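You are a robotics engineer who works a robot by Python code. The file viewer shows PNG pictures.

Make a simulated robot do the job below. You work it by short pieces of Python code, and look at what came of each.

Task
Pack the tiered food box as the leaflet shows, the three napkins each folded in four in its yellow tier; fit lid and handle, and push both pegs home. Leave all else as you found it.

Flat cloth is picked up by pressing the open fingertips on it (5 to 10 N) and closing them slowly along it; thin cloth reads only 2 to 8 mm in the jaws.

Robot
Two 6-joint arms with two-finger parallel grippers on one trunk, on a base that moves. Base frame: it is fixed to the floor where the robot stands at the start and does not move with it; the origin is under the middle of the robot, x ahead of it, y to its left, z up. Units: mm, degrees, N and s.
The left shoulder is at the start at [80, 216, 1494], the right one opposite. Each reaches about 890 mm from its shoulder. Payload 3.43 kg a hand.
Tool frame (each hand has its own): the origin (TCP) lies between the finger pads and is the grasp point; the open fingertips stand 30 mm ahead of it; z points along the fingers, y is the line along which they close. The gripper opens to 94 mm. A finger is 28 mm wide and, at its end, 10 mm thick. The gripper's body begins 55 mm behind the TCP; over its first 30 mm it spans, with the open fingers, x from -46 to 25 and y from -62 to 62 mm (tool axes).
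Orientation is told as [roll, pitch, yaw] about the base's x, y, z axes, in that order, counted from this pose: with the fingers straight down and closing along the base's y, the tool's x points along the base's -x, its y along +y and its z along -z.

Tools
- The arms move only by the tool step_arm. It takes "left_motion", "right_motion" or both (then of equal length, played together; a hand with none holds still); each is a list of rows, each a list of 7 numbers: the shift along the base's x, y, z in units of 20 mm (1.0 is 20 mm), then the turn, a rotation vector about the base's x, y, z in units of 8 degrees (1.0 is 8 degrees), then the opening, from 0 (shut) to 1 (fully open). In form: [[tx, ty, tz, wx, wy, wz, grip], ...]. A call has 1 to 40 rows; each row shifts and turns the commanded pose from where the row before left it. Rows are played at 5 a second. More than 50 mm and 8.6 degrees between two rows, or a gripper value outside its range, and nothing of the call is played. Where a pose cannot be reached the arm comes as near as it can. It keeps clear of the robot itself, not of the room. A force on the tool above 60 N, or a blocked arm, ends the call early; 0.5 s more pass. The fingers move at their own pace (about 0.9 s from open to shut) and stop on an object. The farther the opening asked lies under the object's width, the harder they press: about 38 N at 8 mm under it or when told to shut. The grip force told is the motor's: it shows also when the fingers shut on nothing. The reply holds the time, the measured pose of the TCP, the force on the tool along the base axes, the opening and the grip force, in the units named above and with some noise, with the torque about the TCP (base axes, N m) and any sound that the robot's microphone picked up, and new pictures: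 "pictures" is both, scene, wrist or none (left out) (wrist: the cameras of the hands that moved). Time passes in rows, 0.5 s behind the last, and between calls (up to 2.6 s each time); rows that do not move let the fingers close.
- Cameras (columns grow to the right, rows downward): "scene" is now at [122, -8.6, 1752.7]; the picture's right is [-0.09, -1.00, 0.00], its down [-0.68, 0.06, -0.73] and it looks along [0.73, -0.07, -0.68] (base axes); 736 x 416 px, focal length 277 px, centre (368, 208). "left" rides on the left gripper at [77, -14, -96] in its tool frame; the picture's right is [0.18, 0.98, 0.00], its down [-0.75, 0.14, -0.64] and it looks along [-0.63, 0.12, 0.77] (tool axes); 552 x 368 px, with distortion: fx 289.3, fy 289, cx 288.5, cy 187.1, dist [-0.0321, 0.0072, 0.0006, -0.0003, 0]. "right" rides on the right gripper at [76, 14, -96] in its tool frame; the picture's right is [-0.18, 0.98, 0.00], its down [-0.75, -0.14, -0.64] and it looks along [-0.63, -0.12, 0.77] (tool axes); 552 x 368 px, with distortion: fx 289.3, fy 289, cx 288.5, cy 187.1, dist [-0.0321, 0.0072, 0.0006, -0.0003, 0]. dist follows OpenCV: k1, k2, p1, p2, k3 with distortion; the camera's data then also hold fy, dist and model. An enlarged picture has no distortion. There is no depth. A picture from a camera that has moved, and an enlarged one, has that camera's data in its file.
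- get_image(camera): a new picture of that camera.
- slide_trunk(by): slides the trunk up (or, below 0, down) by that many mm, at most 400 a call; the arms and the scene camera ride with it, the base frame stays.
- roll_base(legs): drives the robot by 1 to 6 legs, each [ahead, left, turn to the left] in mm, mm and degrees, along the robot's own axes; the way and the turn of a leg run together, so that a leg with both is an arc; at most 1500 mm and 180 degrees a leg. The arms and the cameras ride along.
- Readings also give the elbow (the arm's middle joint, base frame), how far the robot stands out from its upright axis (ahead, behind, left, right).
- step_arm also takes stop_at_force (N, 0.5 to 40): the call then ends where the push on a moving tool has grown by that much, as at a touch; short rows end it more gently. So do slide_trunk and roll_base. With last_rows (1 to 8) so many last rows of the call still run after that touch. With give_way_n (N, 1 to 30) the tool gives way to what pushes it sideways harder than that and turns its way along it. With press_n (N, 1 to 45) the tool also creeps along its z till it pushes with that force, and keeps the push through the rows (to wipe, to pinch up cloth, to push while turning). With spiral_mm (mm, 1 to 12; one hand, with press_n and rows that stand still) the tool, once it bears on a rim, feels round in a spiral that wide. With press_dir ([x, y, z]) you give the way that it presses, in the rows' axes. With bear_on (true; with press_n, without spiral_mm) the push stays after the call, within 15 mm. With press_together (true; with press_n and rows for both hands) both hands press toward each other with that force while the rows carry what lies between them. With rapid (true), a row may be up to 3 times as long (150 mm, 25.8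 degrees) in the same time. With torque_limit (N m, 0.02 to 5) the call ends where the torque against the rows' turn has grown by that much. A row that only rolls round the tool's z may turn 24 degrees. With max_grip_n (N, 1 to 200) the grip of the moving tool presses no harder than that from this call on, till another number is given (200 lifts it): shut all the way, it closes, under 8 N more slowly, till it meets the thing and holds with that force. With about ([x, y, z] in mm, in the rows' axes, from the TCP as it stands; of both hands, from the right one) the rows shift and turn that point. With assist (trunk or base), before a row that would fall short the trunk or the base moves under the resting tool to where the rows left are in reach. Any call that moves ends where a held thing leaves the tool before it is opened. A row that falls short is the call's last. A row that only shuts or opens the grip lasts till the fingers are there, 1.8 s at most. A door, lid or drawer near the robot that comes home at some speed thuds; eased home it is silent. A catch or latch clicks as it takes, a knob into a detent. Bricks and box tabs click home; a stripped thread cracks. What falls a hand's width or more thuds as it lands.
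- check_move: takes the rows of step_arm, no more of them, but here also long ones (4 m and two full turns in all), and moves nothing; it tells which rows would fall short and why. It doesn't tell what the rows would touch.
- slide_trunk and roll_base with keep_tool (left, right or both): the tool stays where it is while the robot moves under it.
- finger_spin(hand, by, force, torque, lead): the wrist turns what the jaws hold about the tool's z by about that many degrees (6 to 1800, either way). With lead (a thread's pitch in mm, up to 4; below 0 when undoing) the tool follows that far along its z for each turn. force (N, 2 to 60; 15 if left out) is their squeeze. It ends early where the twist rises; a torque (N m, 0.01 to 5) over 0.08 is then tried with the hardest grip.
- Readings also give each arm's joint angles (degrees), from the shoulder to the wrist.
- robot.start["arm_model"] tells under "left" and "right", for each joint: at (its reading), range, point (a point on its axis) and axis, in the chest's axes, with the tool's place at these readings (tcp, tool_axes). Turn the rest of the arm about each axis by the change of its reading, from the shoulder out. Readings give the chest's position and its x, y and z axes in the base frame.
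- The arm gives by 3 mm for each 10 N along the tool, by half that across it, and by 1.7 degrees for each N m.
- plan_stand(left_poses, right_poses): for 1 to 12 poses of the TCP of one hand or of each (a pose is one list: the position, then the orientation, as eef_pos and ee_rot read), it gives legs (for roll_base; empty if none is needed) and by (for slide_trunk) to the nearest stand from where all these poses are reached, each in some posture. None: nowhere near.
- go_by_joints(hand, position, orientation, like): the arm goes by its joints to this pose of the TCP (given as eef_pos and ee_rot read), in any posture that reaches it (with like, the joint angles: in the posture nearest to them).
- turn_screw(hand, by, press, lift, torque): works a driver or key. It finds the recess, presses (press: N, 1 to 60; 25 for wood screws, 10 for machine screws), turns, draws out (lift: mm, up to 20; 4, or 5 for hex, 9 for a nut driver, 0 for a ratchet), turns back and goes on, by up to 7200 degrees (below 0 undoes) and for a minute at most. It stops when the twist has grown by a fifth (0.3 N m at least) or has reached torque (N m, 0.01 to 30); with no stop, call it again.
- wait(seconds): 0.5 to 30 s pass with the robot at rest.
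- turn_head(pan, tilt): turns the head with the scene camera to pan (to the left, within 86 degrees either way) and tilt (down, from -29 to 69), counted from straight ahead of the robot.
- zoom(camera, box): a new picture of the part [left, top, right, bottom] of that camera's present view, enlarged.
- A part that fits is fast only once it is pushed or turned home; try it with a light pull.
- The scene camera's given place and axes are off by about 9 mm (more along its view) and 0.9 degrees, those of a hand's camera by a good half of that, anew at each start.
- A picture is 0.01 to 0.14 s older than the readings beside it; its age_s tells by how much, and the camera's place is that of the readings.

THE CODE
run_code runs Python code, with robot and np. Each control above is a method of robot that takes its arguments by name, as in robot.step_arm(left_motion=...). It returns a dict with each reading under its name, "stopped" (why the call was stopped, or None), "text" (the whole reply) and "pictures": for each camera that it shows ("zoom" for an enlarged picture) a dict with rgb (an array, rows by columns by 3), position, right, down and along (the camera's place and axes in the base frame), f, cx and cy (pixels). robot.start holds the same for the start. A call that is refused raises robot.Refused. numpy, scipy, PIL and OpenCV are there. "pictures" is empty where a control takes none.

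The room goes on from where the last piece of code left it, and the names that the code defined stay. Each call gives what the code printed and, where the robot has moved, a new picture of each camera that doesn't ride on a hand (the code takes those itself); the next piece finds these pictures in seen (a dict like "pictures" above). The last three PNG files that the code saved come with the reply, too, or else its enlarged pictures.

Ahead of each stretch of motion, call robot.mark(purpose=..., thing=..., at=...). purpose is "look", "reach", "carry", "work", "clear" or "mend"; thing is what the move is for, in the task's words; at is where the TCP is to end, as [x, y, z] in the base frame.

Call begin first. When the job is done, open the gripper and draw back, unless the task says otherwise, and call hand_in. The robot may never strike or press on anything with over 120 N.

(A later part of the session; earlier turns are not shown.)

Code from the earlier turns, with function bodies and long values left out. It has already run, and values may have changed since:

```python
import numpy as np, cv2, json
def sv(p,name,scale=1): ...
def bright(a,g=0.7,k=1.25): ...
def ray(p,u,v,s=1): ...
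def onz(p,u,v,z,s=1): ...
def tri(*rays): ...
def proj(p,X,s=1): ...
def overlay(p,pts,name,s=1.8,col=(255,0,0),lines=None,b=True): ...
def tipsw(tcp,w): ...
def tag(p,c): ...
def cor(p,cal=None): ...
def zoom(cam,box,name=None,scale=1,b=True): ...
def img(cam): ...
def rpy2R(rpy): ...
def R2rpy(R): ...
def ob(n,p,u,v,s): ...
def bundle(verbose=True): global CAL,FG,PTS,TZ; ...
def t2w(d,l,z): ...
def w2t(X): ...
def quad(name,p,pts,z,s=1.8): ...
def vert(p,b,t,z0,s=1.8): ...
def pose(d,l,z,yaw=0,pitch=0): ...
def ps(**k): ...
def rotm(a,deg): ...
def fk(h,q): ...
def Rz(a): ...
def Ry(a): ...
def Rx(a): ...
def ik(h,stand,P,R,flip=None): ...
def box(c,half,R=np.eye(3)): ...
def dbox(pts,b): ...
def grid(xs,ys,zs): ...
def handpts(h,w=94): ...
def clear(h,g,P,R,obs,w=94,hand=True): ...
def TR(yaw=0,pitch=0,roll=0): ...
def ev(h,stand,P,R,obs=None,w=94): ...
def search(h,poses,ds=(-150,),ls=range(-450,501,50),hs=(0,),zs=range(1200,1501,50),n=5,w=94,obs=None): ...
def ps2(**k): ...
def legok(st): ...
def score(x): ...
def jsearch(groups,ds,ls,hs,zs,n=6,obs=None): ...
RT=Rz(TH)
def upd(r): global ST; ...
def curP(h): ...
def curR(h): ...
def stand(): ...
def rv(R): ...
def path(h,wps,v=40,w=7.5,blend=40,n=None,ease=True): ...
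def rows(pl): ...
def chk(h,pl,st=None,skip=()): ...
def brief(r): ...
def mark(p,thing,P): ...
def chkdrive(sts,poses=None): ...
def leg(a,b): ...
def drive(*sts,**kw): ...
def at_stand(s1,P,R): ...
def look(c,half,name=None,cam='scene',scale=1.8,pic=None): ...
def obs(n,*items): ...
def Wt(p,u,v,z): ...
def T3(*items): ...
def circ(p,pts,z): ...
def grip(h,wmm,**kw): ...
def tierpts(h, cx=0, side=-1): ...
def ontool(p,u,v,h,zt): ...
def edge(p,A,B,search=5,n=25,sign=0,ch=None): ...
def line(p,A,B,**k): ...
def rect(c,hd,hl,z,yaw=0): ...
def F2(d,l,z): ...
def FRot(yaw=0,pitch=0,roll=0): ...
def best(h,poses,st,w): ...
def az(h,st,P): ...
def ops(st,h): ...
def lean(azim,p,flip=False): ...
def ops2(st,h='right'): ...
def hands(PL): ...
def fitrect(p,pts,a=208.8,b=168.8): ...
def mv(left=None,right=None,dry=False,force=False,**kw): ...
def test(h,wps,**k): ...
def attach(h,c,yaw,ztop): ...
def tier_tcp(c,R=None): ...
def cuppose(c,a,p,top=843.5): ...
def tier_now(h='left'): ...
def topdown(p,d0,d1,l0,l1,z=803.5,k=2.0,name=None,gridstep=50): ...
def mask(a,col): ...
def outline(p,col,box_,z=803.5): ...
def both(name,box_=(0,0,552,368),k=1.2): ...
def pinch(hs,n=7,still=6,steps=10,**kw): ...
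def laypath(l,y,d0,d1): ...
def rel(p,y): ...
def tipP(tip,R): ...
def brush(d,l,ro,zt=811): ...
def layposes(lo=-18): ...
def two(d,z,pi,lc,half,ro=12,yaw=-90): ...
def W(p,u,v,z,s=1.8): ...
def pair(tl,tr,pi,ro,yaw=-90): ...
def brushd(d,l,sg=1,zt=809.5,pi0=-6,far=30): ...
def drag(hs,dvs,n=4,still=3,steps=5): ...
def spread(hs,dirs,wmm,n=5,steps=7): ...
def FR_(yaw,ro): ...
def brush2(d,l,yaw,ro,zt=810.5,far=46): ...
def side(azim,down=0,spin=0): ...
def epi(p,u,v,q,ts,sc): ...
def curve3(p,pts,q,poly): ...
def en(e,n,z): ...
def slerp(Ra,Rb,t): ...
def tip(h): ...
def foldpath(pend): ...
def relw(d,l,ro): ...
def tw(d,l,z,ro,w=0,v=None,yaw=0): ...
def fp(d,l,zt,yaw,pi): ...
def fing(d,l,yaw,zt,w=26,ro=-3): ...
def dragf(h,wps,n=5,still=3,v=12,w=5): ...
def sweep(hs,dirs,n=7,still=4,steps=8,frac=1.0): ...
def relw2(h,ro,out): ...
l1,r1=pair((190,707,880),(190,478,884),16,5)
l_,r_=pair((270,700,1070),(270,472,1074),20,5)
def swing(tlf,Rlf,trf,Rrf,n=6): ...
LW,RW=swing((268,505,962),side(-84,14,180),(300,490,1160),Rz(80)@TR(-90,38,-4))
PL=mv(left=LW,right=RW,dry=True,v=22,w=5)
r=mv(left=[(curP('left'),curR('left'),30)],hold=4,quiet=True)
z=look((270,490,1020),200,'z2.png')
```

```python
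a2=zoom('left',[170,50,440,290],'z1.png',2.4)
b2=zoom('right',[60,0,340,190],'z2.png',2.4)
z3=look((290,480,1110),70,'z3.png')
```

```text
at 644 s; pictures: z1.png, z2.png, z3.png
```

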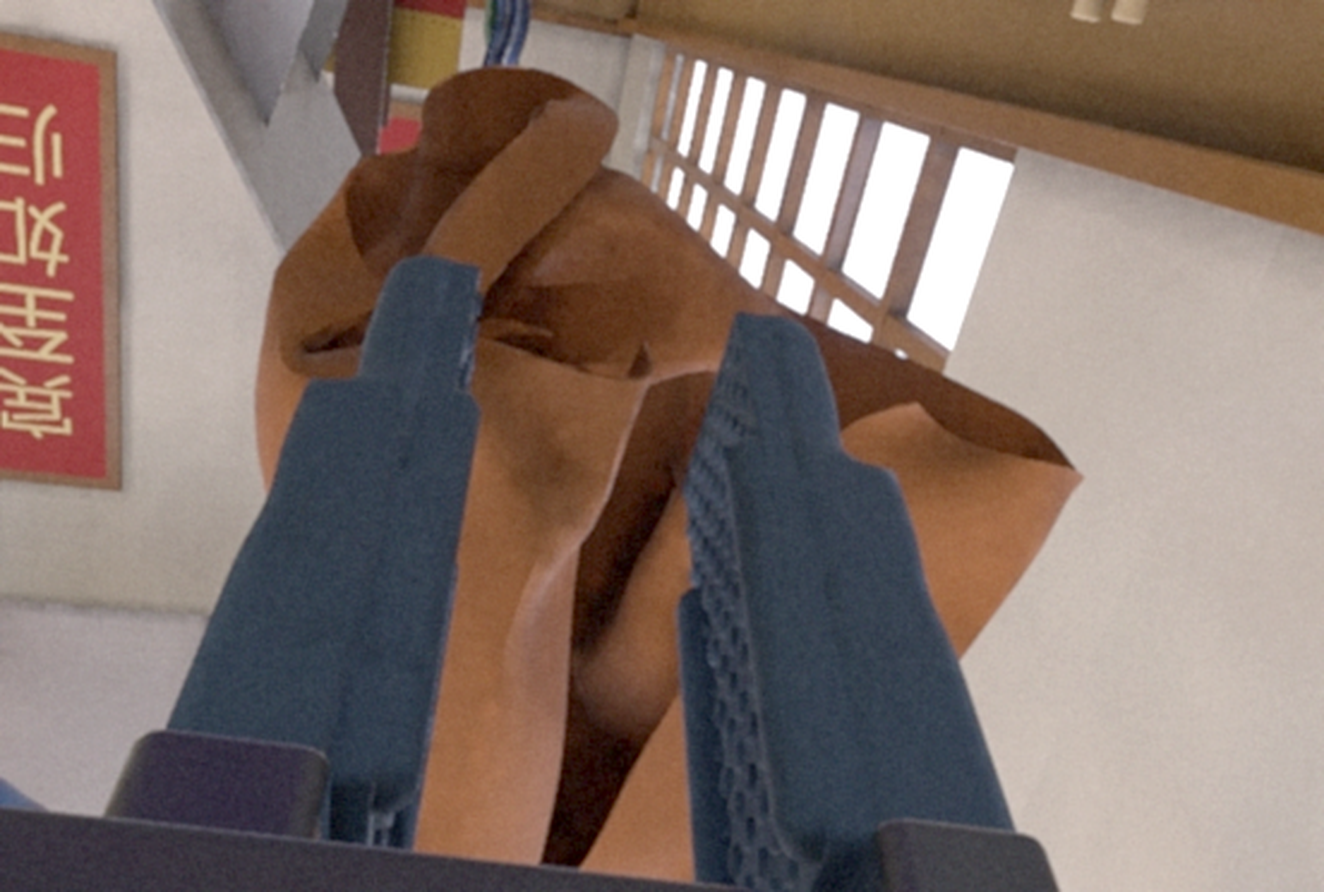

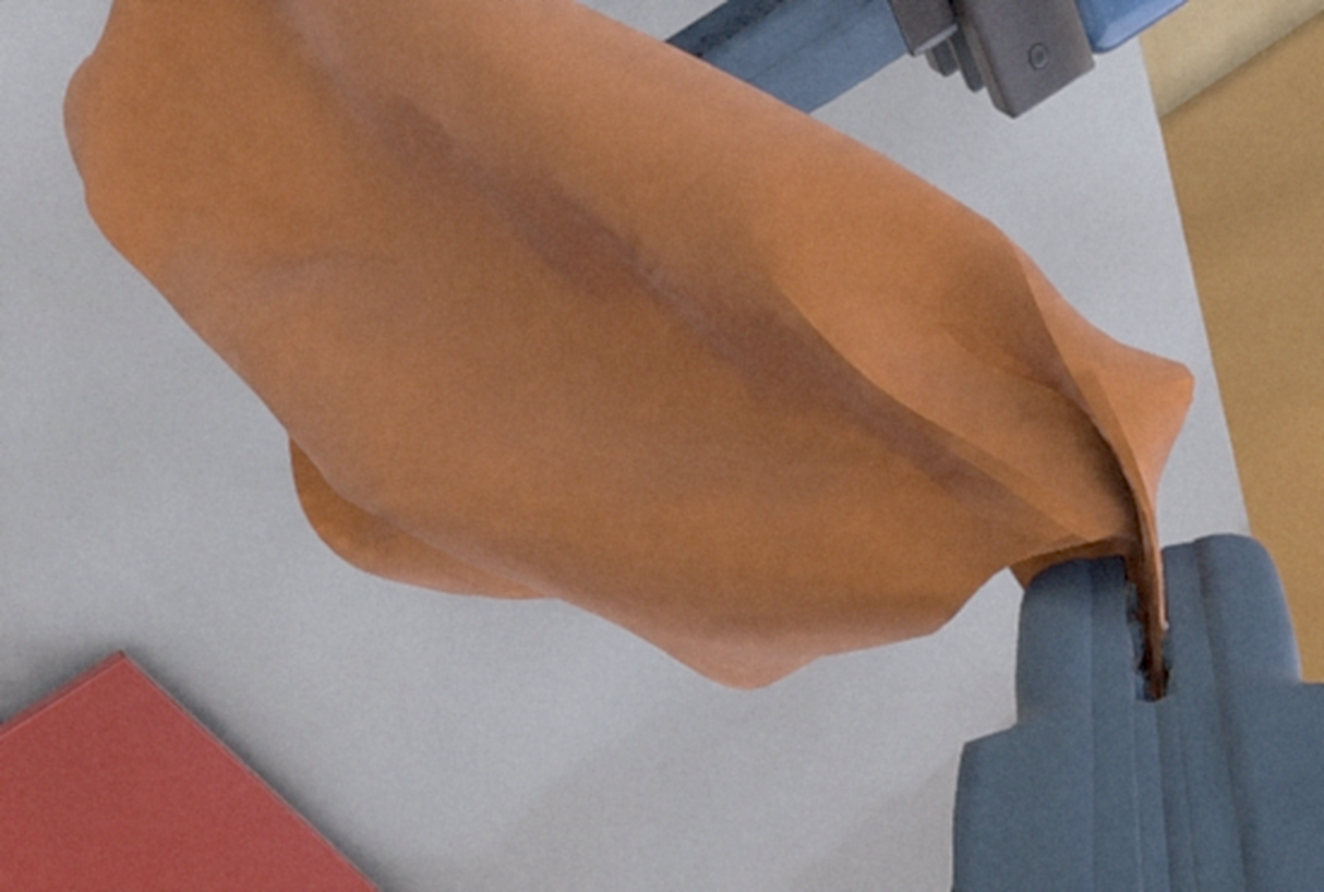

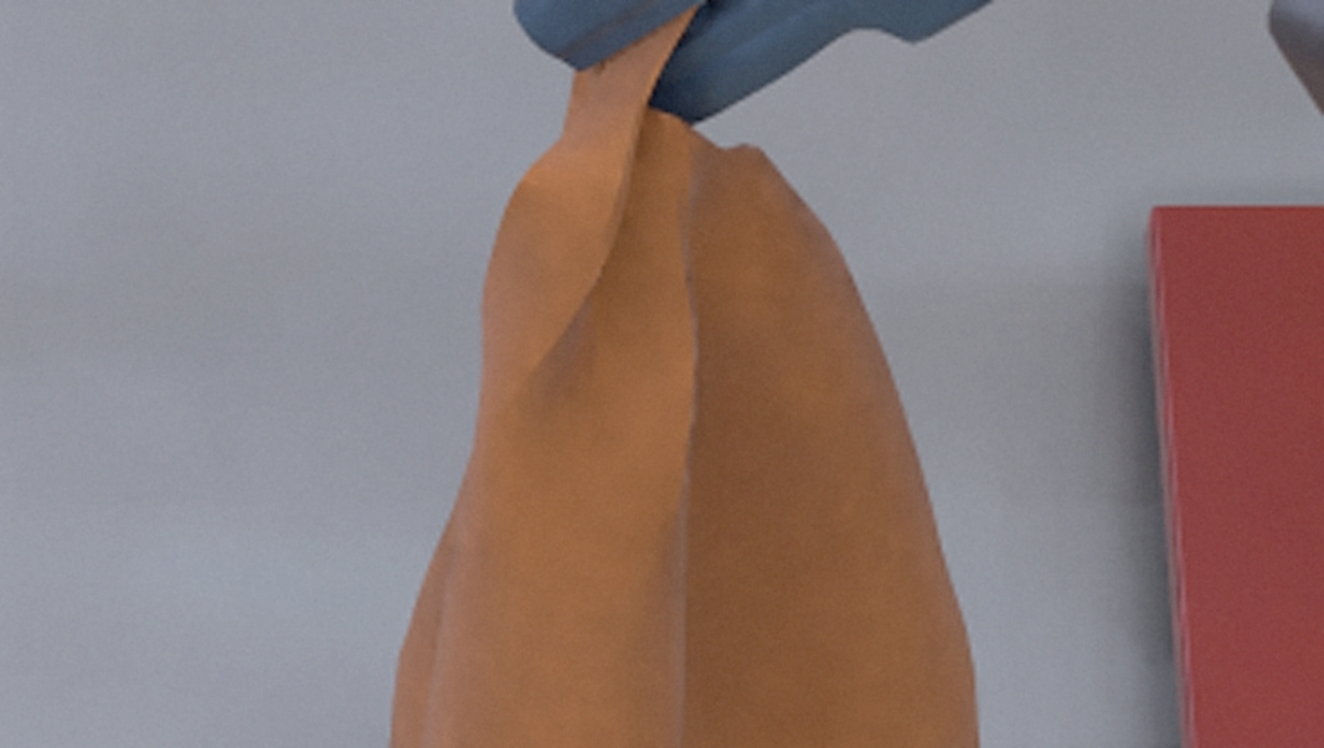

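```python
print(T3((a2,1080,478),(b2,1192,378)), T3((a2,1080,478),(z,617,285)))
def onray(p,u,v,ls):
    o,dv=ray(cor(p),u,v,1.8 if p['cam']=='scene' else 2.4); o=w2t(o); dv=RT.T@dv
    return [ (o+dv*(l-o[1])/dv[1]).round(0).tolist() for l in ls]
for uv in [(1080,478),(918,403),(645,380),(520,70),(960,660)]: print(uv,onray(a2,*uv,(505,490,470)))
print(tip('left'),curR('left'))
```

```text
(array([341.1, 565.7, 994.2]), [52.7, 52.7]) (array([340.6, 502.4, 967. ]), [3.7, 3.7])
(1080, 478) [[343.0, 505.0, 968.0], [354.0, 490.0, 974.0], [370.0, 470.0, 982.0]]
(918, 403) [[314.0, 505.0, 960.0], [322.0, 490.0, 965.0], [333.0, 470.0, 971.0]]
(645, 380) [[275.0, 505.0, 962.0], [279.0, 490.0, 967.0], [284.0, 470.0, 973.0]]
(520, 70) [[253.0, 505.0, 927.0], [254.0, 490.0, 928.0], [256.0, 470.0, 929.0]]
(960, 660) [[335.0, 505.0, 1002.0], [346.0, 490.0, 1011.0], [360.0, 470.0, 1024.0]]
[267.6 505.2 962.3] [[-0.   1.   0.1]
 [ 0.2  0.1 -1. ]
 [-1.   0.  -0.2]]
at 644 s; pictures: none, as the robot has not moved
```

```python
R=side(-90,14,180)
LW=[(tipP((272,522,966),R),R,45),(tipP((322,524,978),R),R,62),(tipP((325,492,976),R),R,62,10)]
mark('mend','orange napkin',LW[-1][0])
r=mv(left=LW,v=15,blend=12)
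a,b=both('c1.png')
z=look((300,490,1000),170,'z2.png')
```

```text
left UNREACHABLE at row 8 [324.6 525.5 983.5]
every row is in reach
Traceback (most recent call last):
  File "code284", line 4, in <module>
    r=mv(left=LW,v=15,blend=12)
  File "code52", line 21, in mv
    return _mv(left,right,dry,**kw)
  File "code19", line 75, in mv
    if bad and not dry: raise RuntimeError('not moved')
                        ^^^^^^^^^^^^^^^^^^^^^^^^^^^^^^^
RuntimeError: not moved
at 644 s; pictures: scene
```

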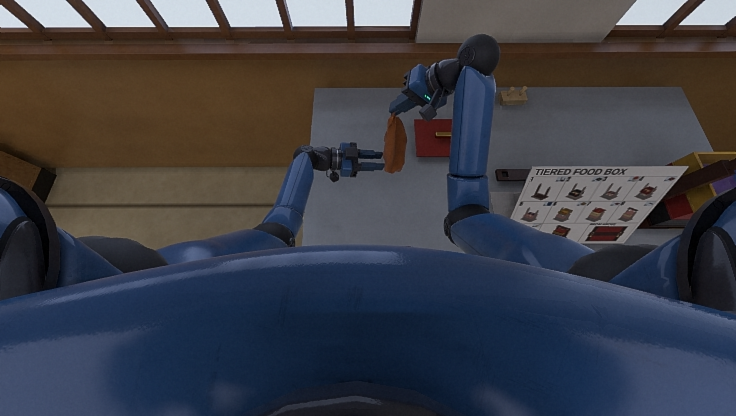

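```python
R=side(-82,17,180)
LW=[(tipP((270,522,966),R),R,45),(tipP((320,526,980),R),R,62),(tipP((325,494,976),R),R,62,10)]
r=mv(left=LW,v=15,blend=12)
a,b=both('c1.png')
z=look((300,490,1000),170,'z2.png')
```

```text
left rows 9 clear (90, 'table', 0) margin 39 D 651 qend [-5.0, 24.0, 0.0, 48.0, 77.0, -72.0, -104.0]
t646 
 l P[321.7 522.3 985.4] rot[  0.2 -73.  -82.1] F[-2.   0.5 -3. ] T[-0.67, -0.52, 0.21] w62.9 g0
 r P[ 295.3  471.7 1184.3] rot[ 37.9  -4.1 -10. ] F[-2.9  0.6 -2.5] T[-0.07, -0.43, -0.31] w1.9 g38
 stand [-255.6  550.5   -0.6 1495.8] ["left joints allow a turn about the tool's z of: [60.0, -270.0]"]
at 648 s; pictures: scene, c1.png, z2.png
```

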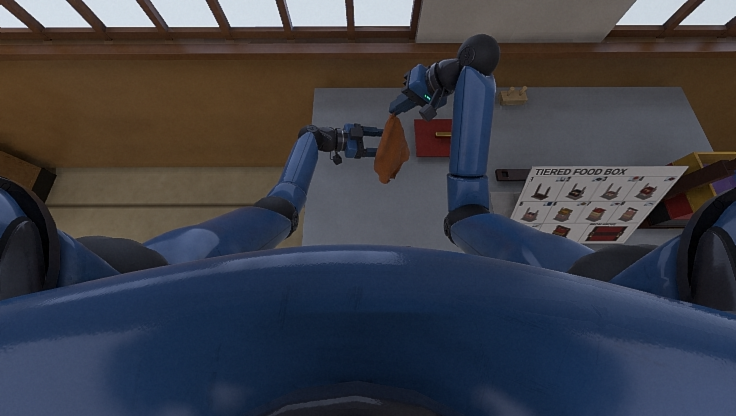

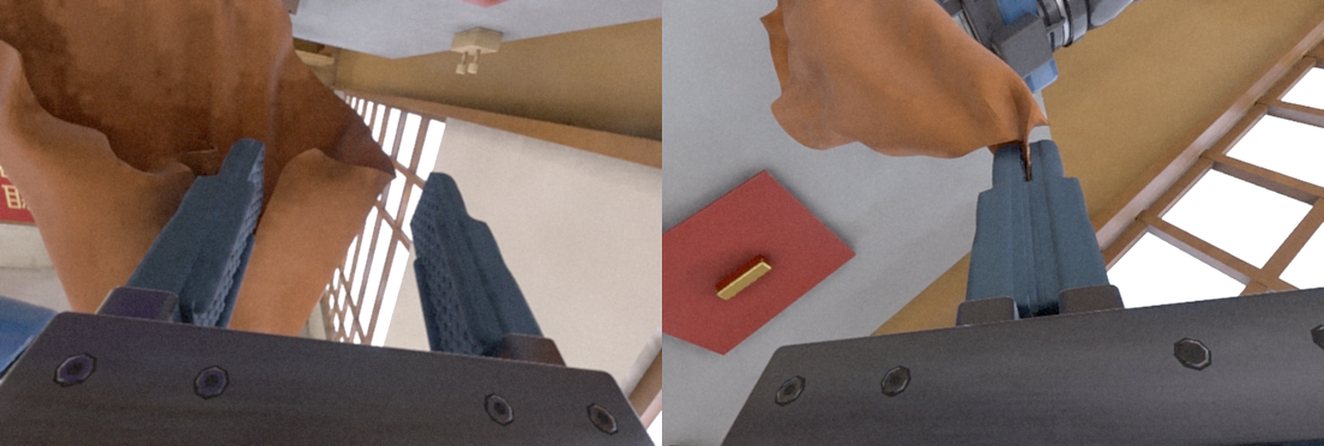

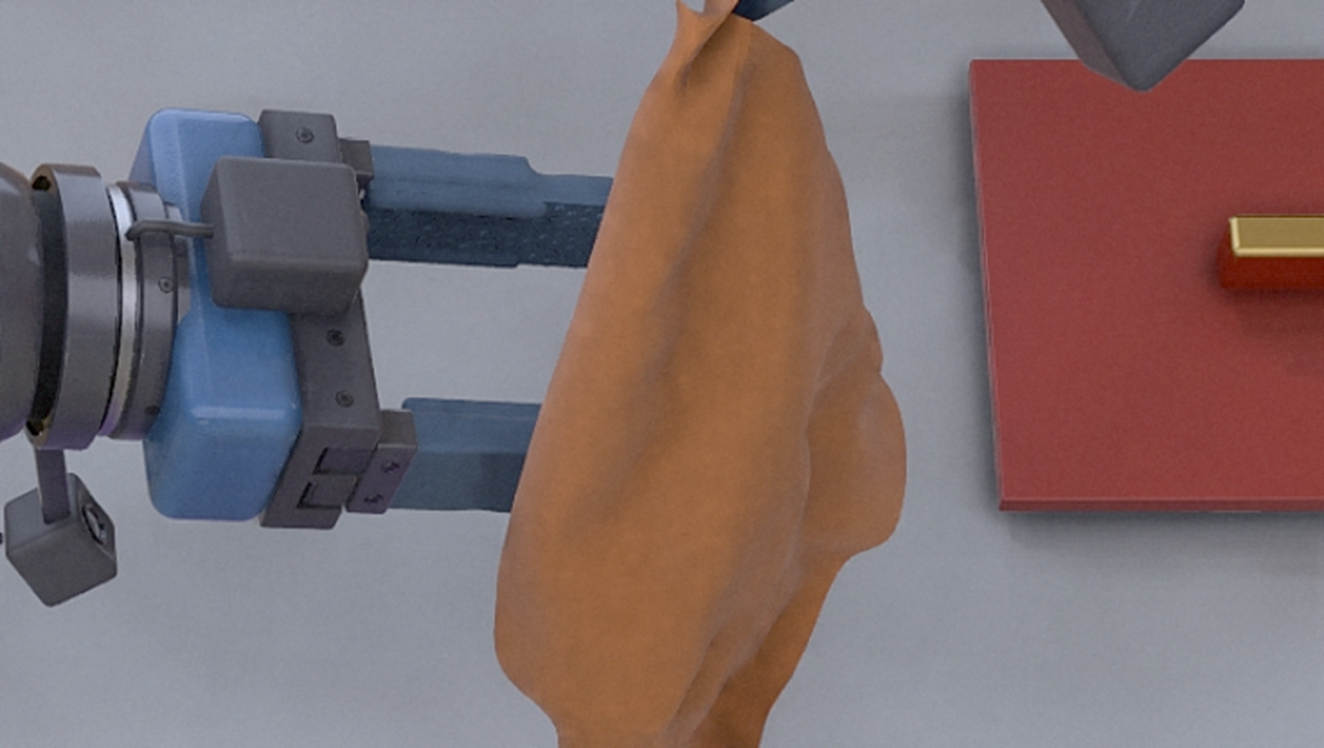

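```python
z=look((280,490,960),260,'z2.png')
a=zoom('left',[0,0,552,368],'z1.png',2.4)
b=zoom('right',[0,0,400,267],'z3.png',2.4)
```

```text
at 649 s; pictures: z2.png, z1.png, z3.png
```

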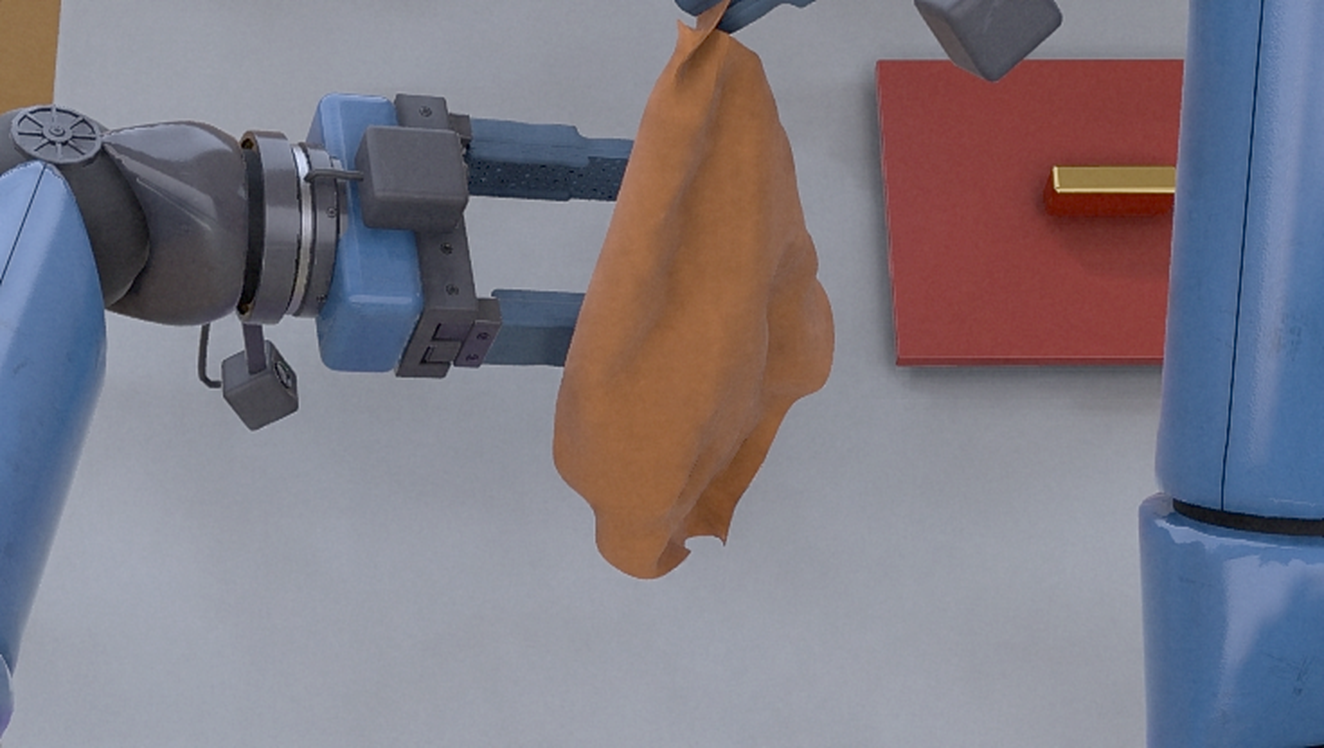

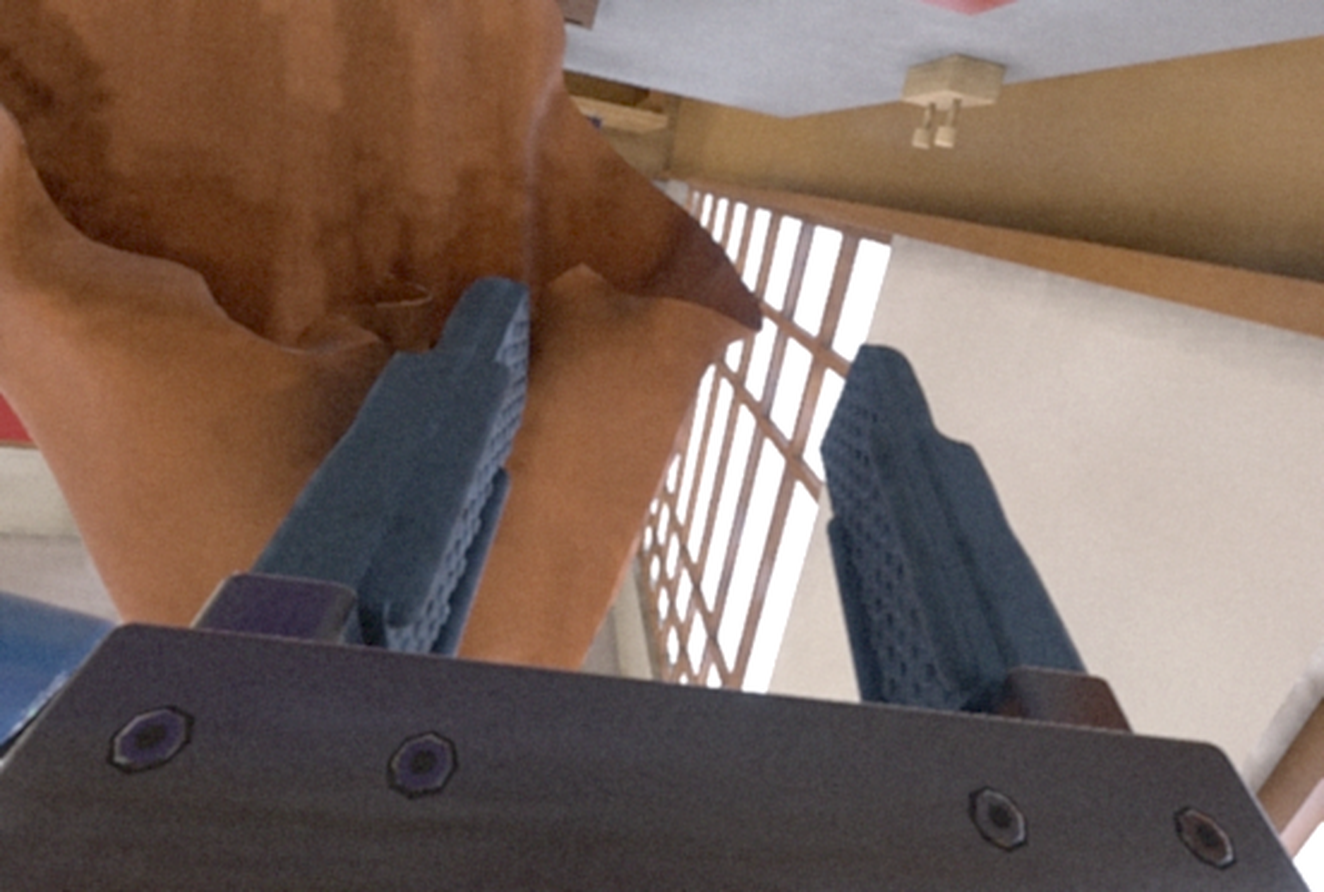

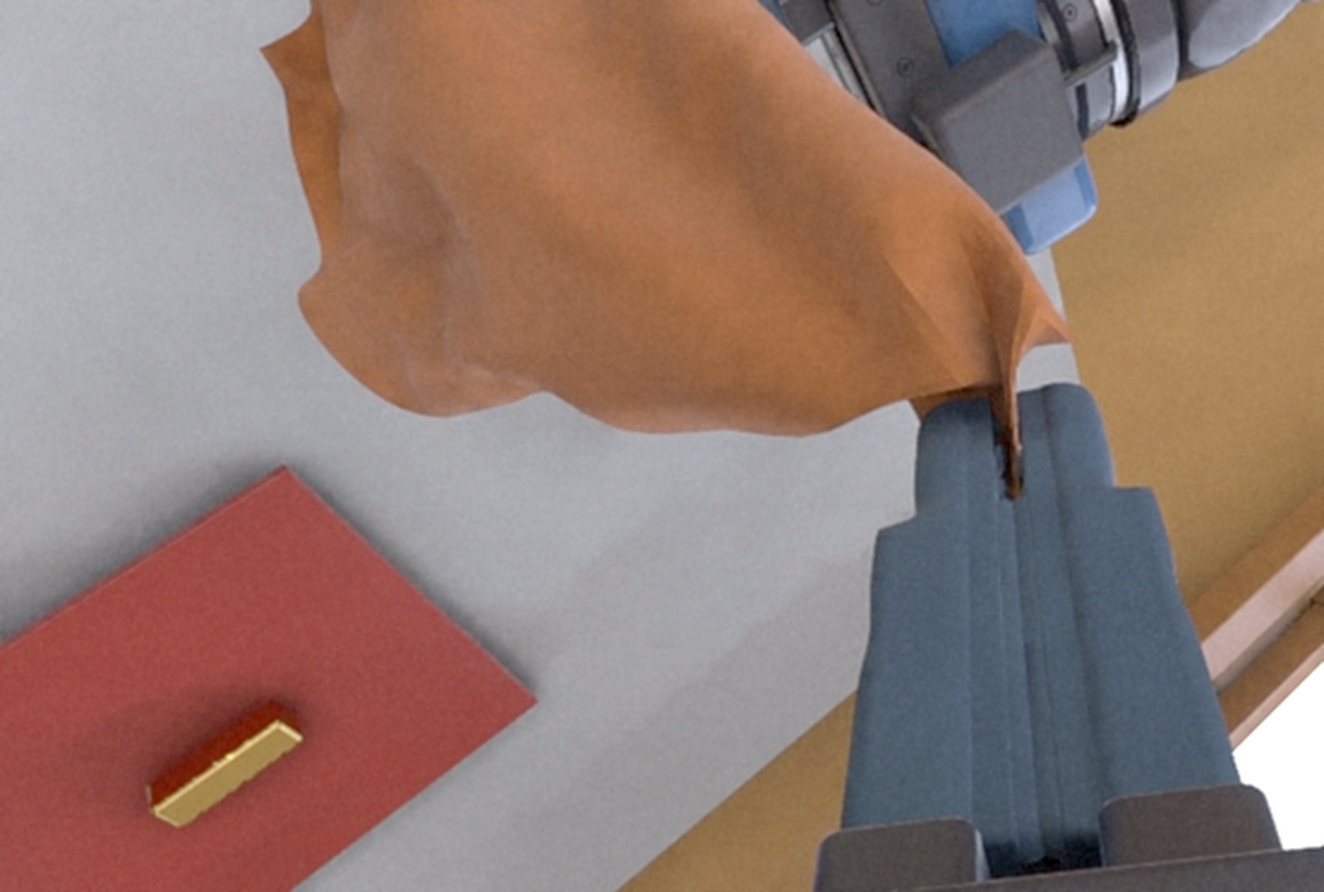

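```python
print(T3((z,724,546),(b,261,48)))
r=upd(robot.wait(seconds=3)); 
z=look((280,490,960),260,'z2.png')
a=zoom('left',[0,0,552,368],'z1.png',2.4)
b=zoom('right',[0,0,400,267],'z3.png',2.4)
```

```text
(array([250.3, 458.8, 869.2]), [0.1, 0.1])
at 652 s; pictures: scene, z2.png, z1.png, z3.png
```

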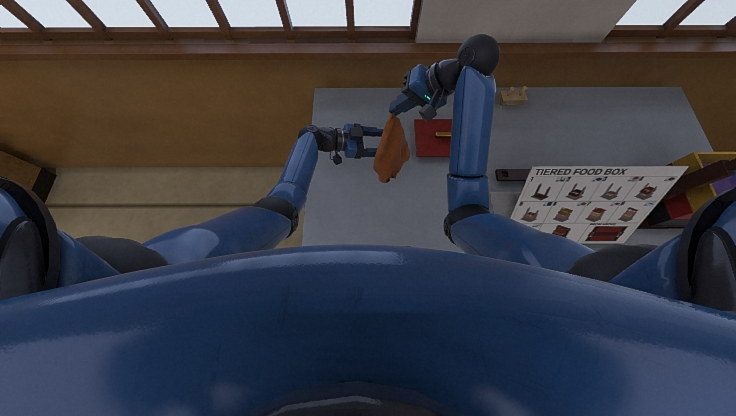

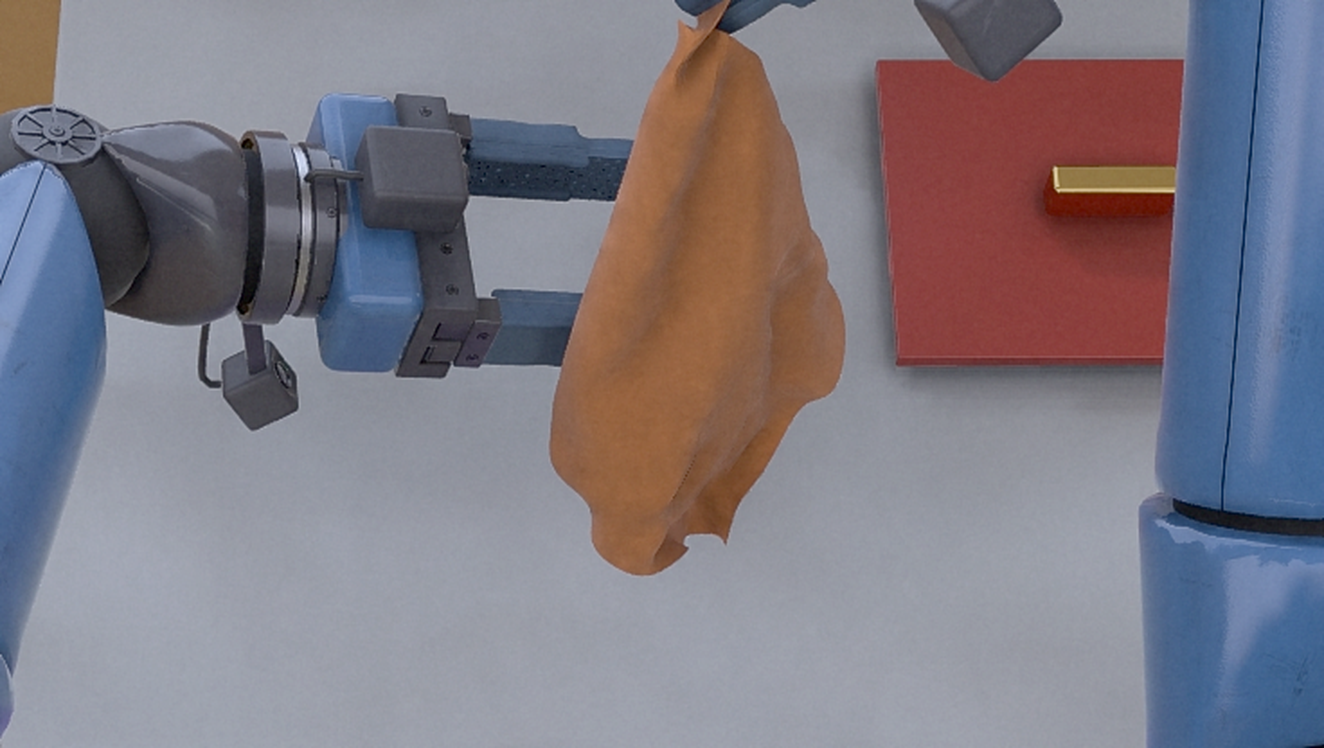

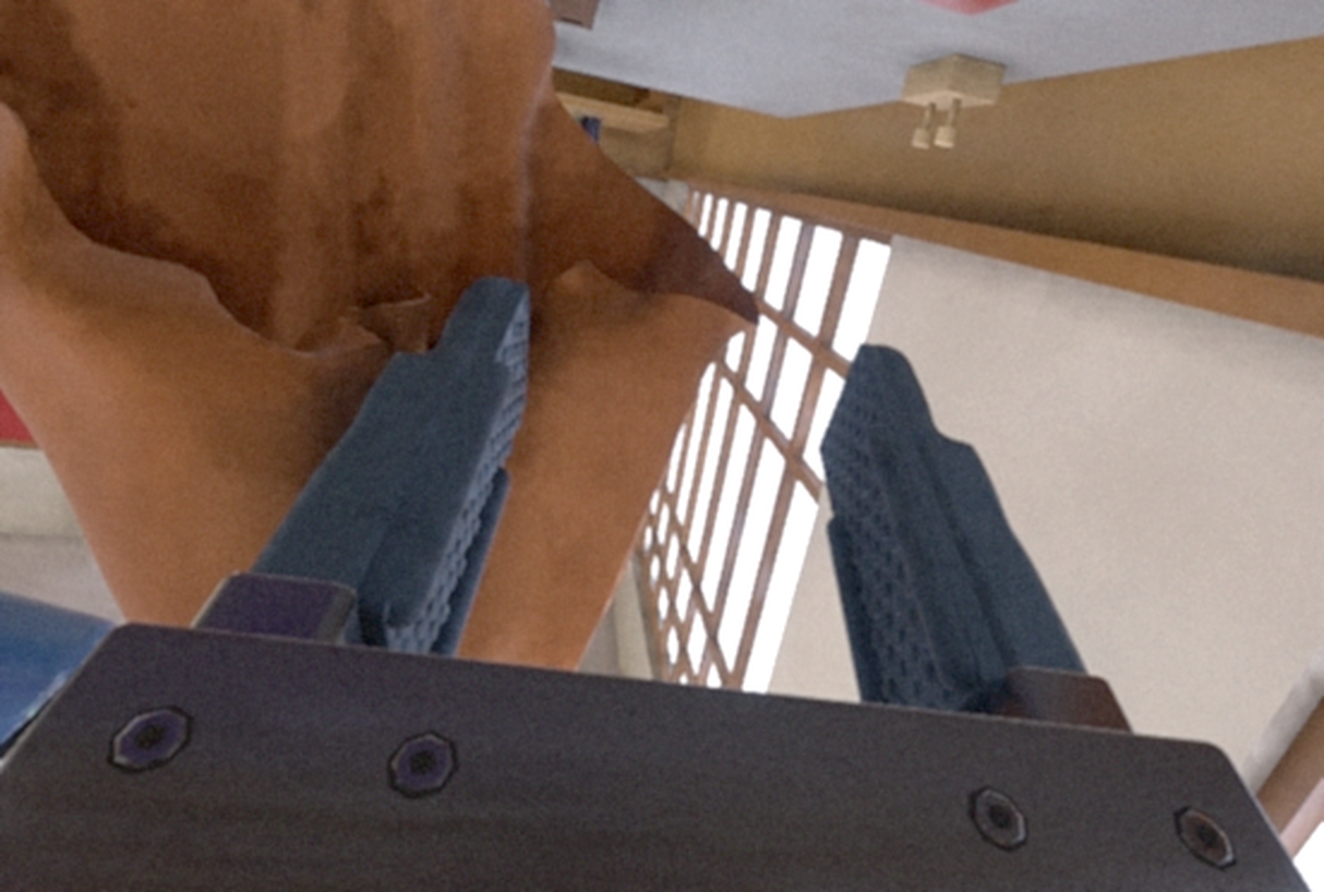

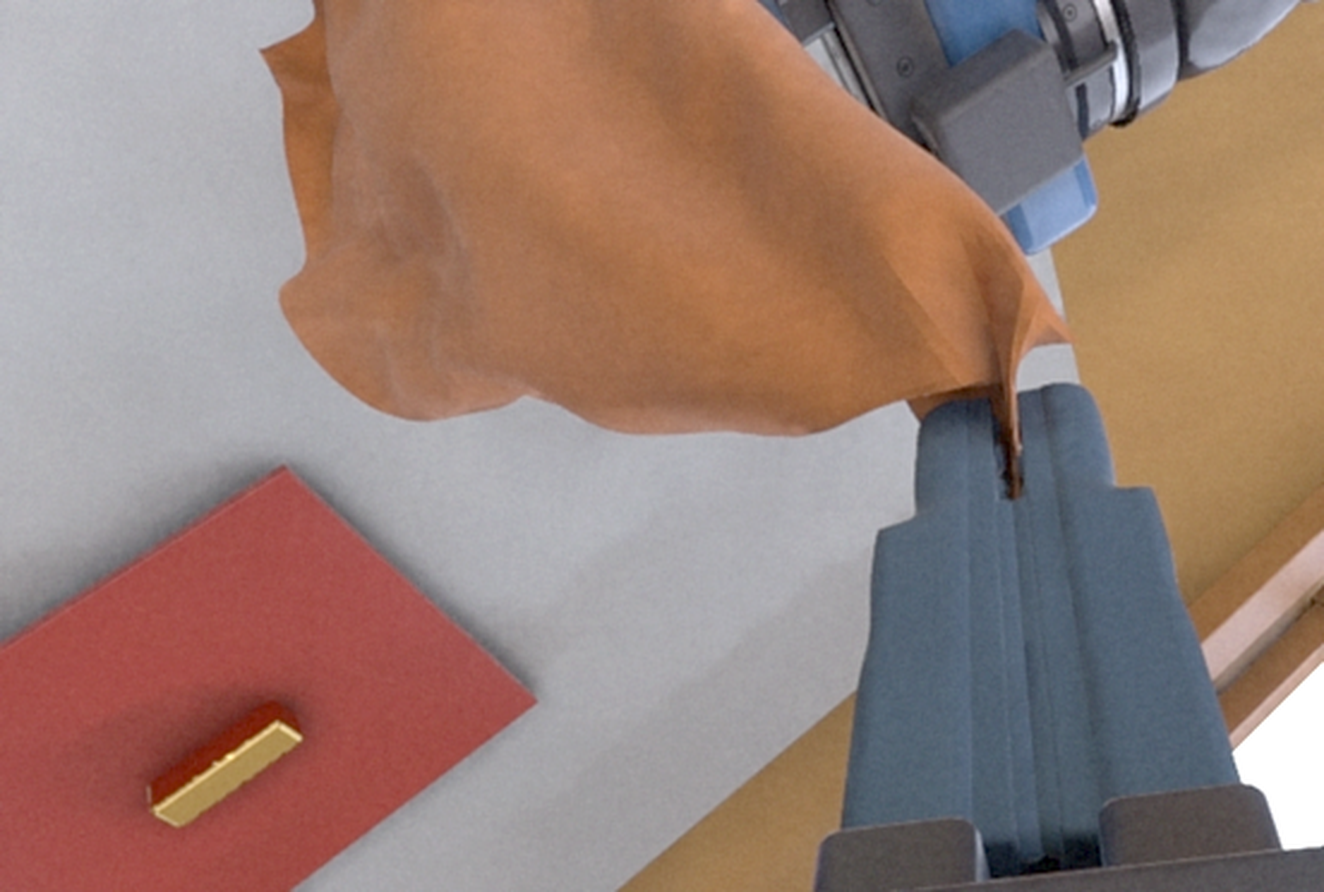

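```python
R=curR('left'); P=curP('left')
r=mv(left=[(P+R[:,2]*13+[0,0,3],R,60,6),(P+R[:,2]*14+[-6,0,3],R,30,2)],blend=0,quiet=True)
z=look((280,490,960),260,'z2.png')
a=zoom('left',[100,0,460,240],'z1.png',2.4)
```

```text
t654 
 l P[317.5 510.1 983.4] rot[ -0.2 -73.  -81.7] F[-0.4 -0.  -2.5] T[-0.46, -0.28, -0.06] w30.0 g0
 r P[ 295.2  471.7 1184.4] rot[ 37.9  -4.1 -10. ] F[-2.9  0.7 -2.4] T[-0.1, -0.45, -0.31] w1.9 g38
 stand [-255.7  550.6   -0.6 1495.8] ["left joints allow a turn about the tool's z of: [60.0, -270.0]"]
at 654 s; pictures: scene, z2.png, z1.png
```

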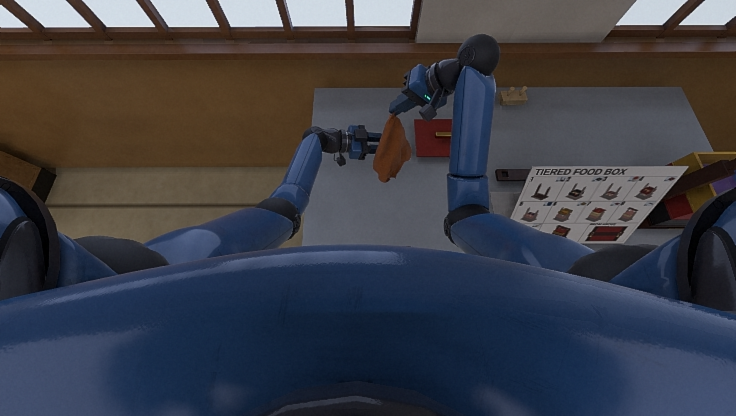

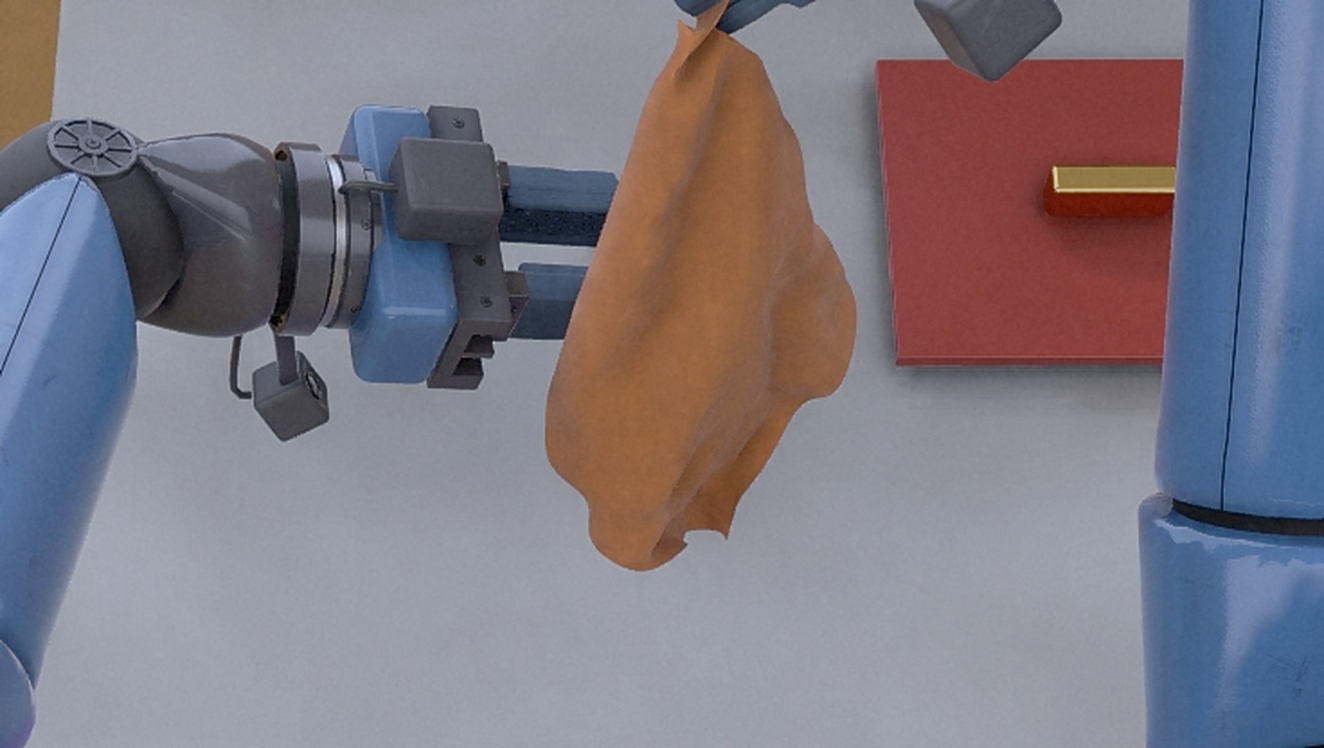

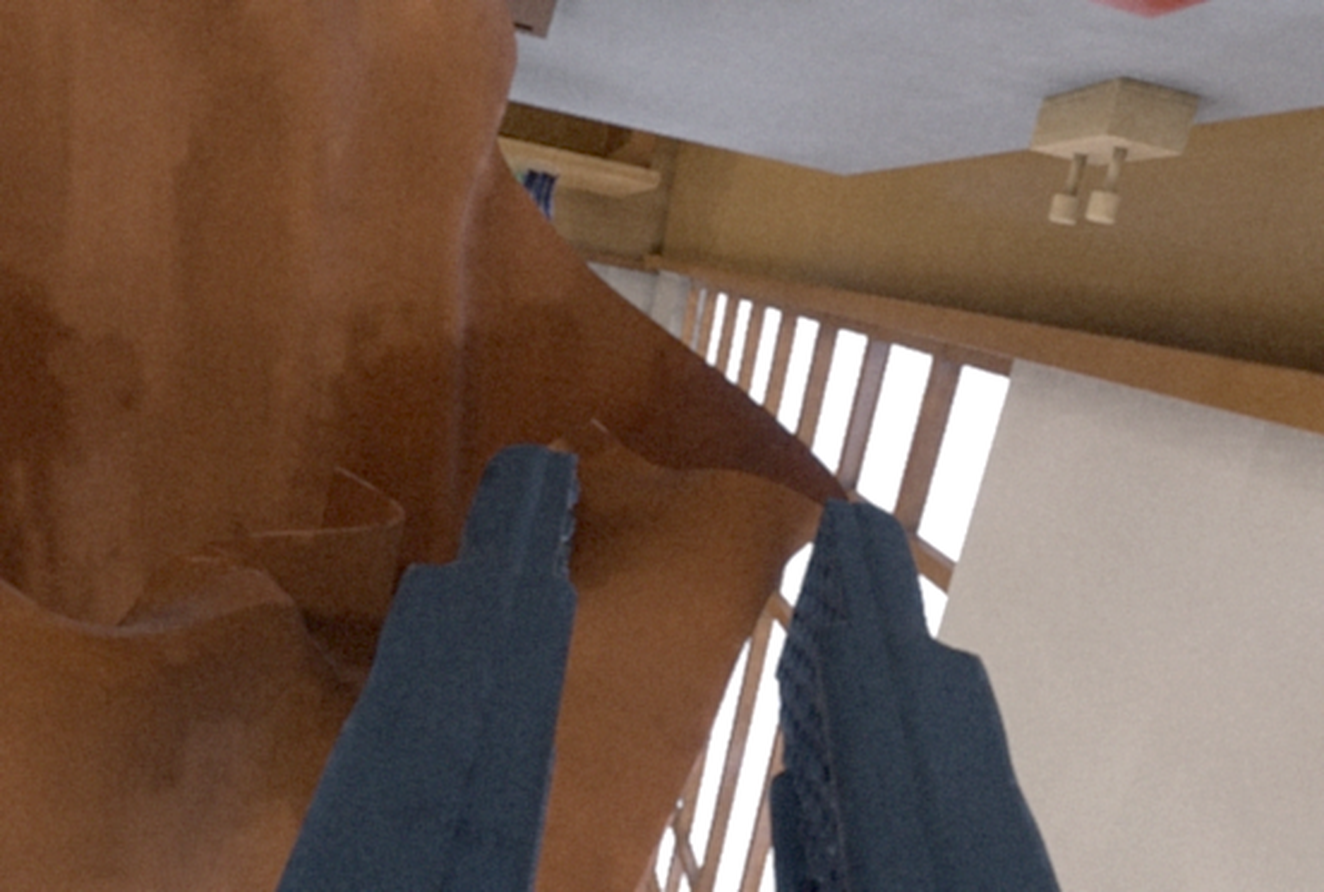

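```python
R=curR('left'); P=curP('left'); Rr=curR('right')
r=mv(left=[(P-R[:,2]*70+[0,0,0],R,30)],v=20,quiet=True)
Rr2=Rz(80)@TR(-90,30,-4)
RW=[(tipP((292,478,1090),Rr),Rr,0),(tipP((275,410,1030),Rr2),Rr2,0),(tipP((255,335,990),Rr2),Rr2,0)]
LW=[((270,610,975),TR(-70,0,-45),35),((245,590,950),TR(-20,0,-10),50)]
PL=mv(left=LW,right=RW,dry=True,v=16); print(hands(PL))
mark('mend','orange napkin',LW[-1][0])
r=mv(left=LW,right=RW,v=16,quiet=True)
z=look((260,450,860),200,'z2.png')
a,b=both('c1.png')
```

```text
t656 
 l P[ 307.9  575.4 1004.4] rot[ -0.2 -73.  -81.7] F[-0.8 -0.9 -1.5] T[-0.44, -0.17, -0.03] w30.0 g0
 r P[ 295.2  471.8 1184.3] rot[ 37.9  -4.1 -10. ] F[-3.   0.8 -2.4] T[-0.09, -0.45, -0.32] w1.9 g38
 stand [-255.7  550.7   -0.6 1495.8] ["left joints allow a turn about the tool's z of: [70.0, -270.0]"]
left rows 17 clear (131, 'table', 0) margin 22 D 626 qend [-18.0, 14.0, 0.0, 83.0, 9.0, -93.0, -1.0]
right rows 17 clear (116, 'leaf', 17) margin 4 D 513 qend [15.0, 10.0, 0.0, 95.0, 31.0, -103.0, 1.0]
every row is in reach
(150, 7)
t661 
 l P[244.6 590.5 949.8] rot[ -9.4  -3.5 -19.9] F[ 1.3 -0.6 -0.2] T[-0.01, 0.31, -0.21] w50.0 g0
 r P[ 250.4  320.5 1015.9] rot[30.2 -4.  -9.9] F[-0.8  2.3  0.5] T[-0.33, 0.04, -0.19] w1.9 g38
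 stand [-255.9  550.6   -0.6 1495.8] ["left joints allow a turn about the tool's z of: [170.0, -170.0]", "right joints allow a turn about the tool's z of: [170.0, -170.0]"]
at 662 s; pictures: scene, z2.png, c1.png
```

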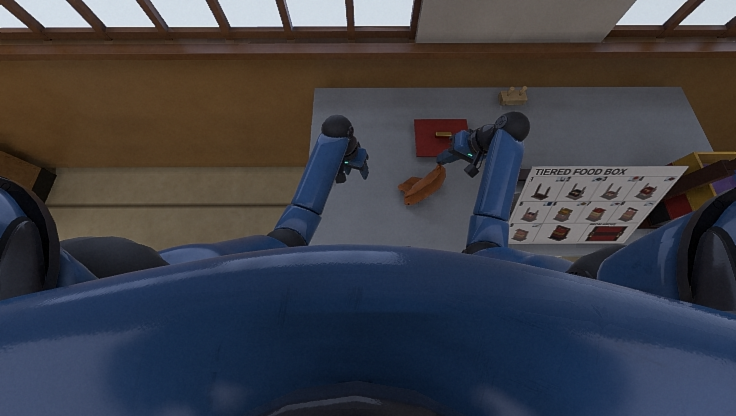

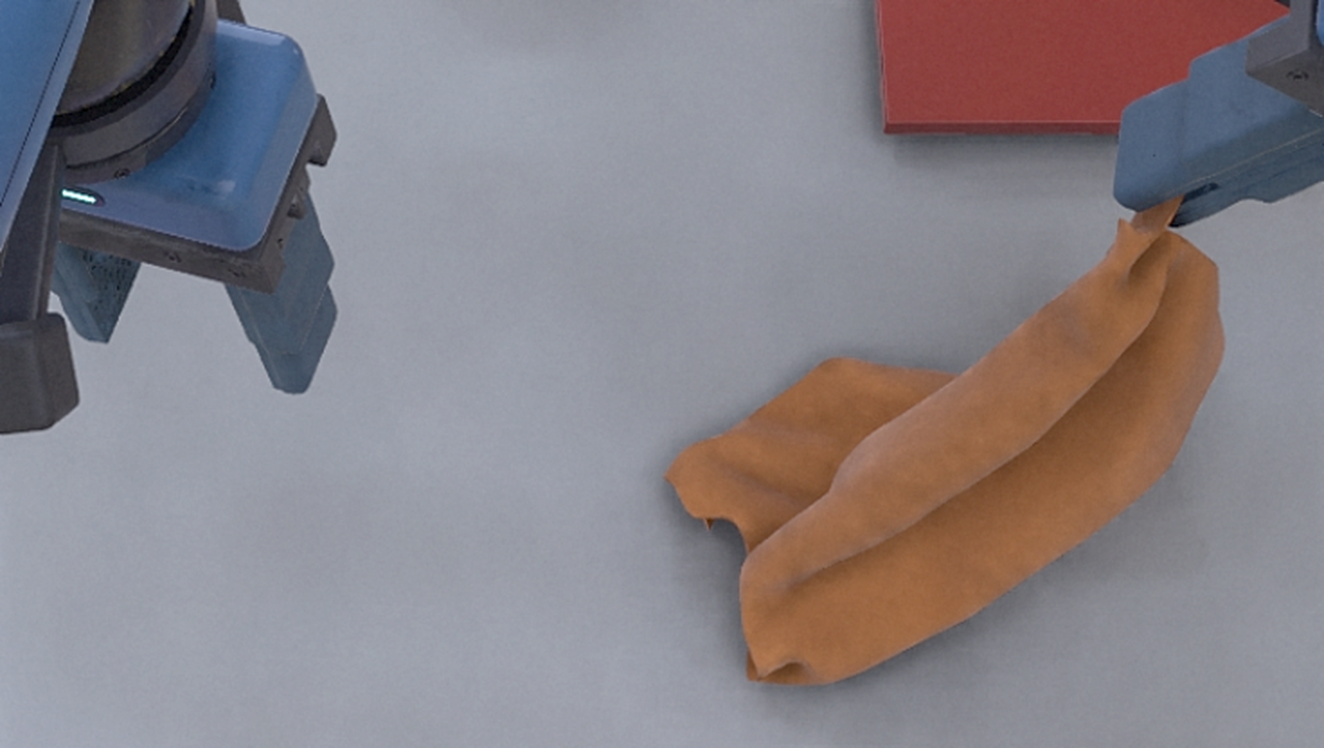

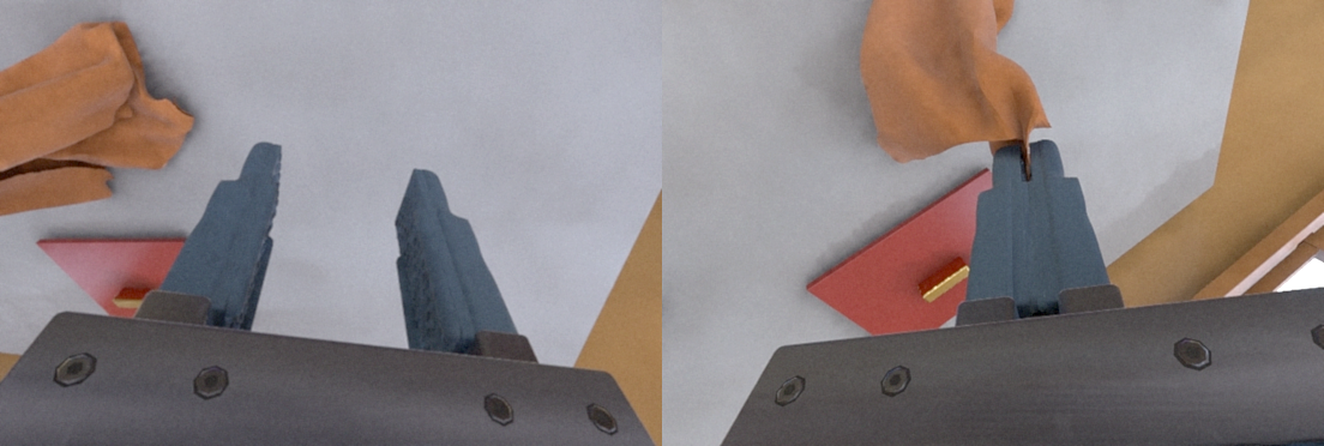

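```python
a2=zoom('left',[0,0,270,200],'z1.png',2.4)
z2=look((200,420,830),90,'z2.png')
z3=look((250,345,950),70,'z3.png')
```

```text
at 662 s; pictures: z1.png, z2.png, z3.png
```

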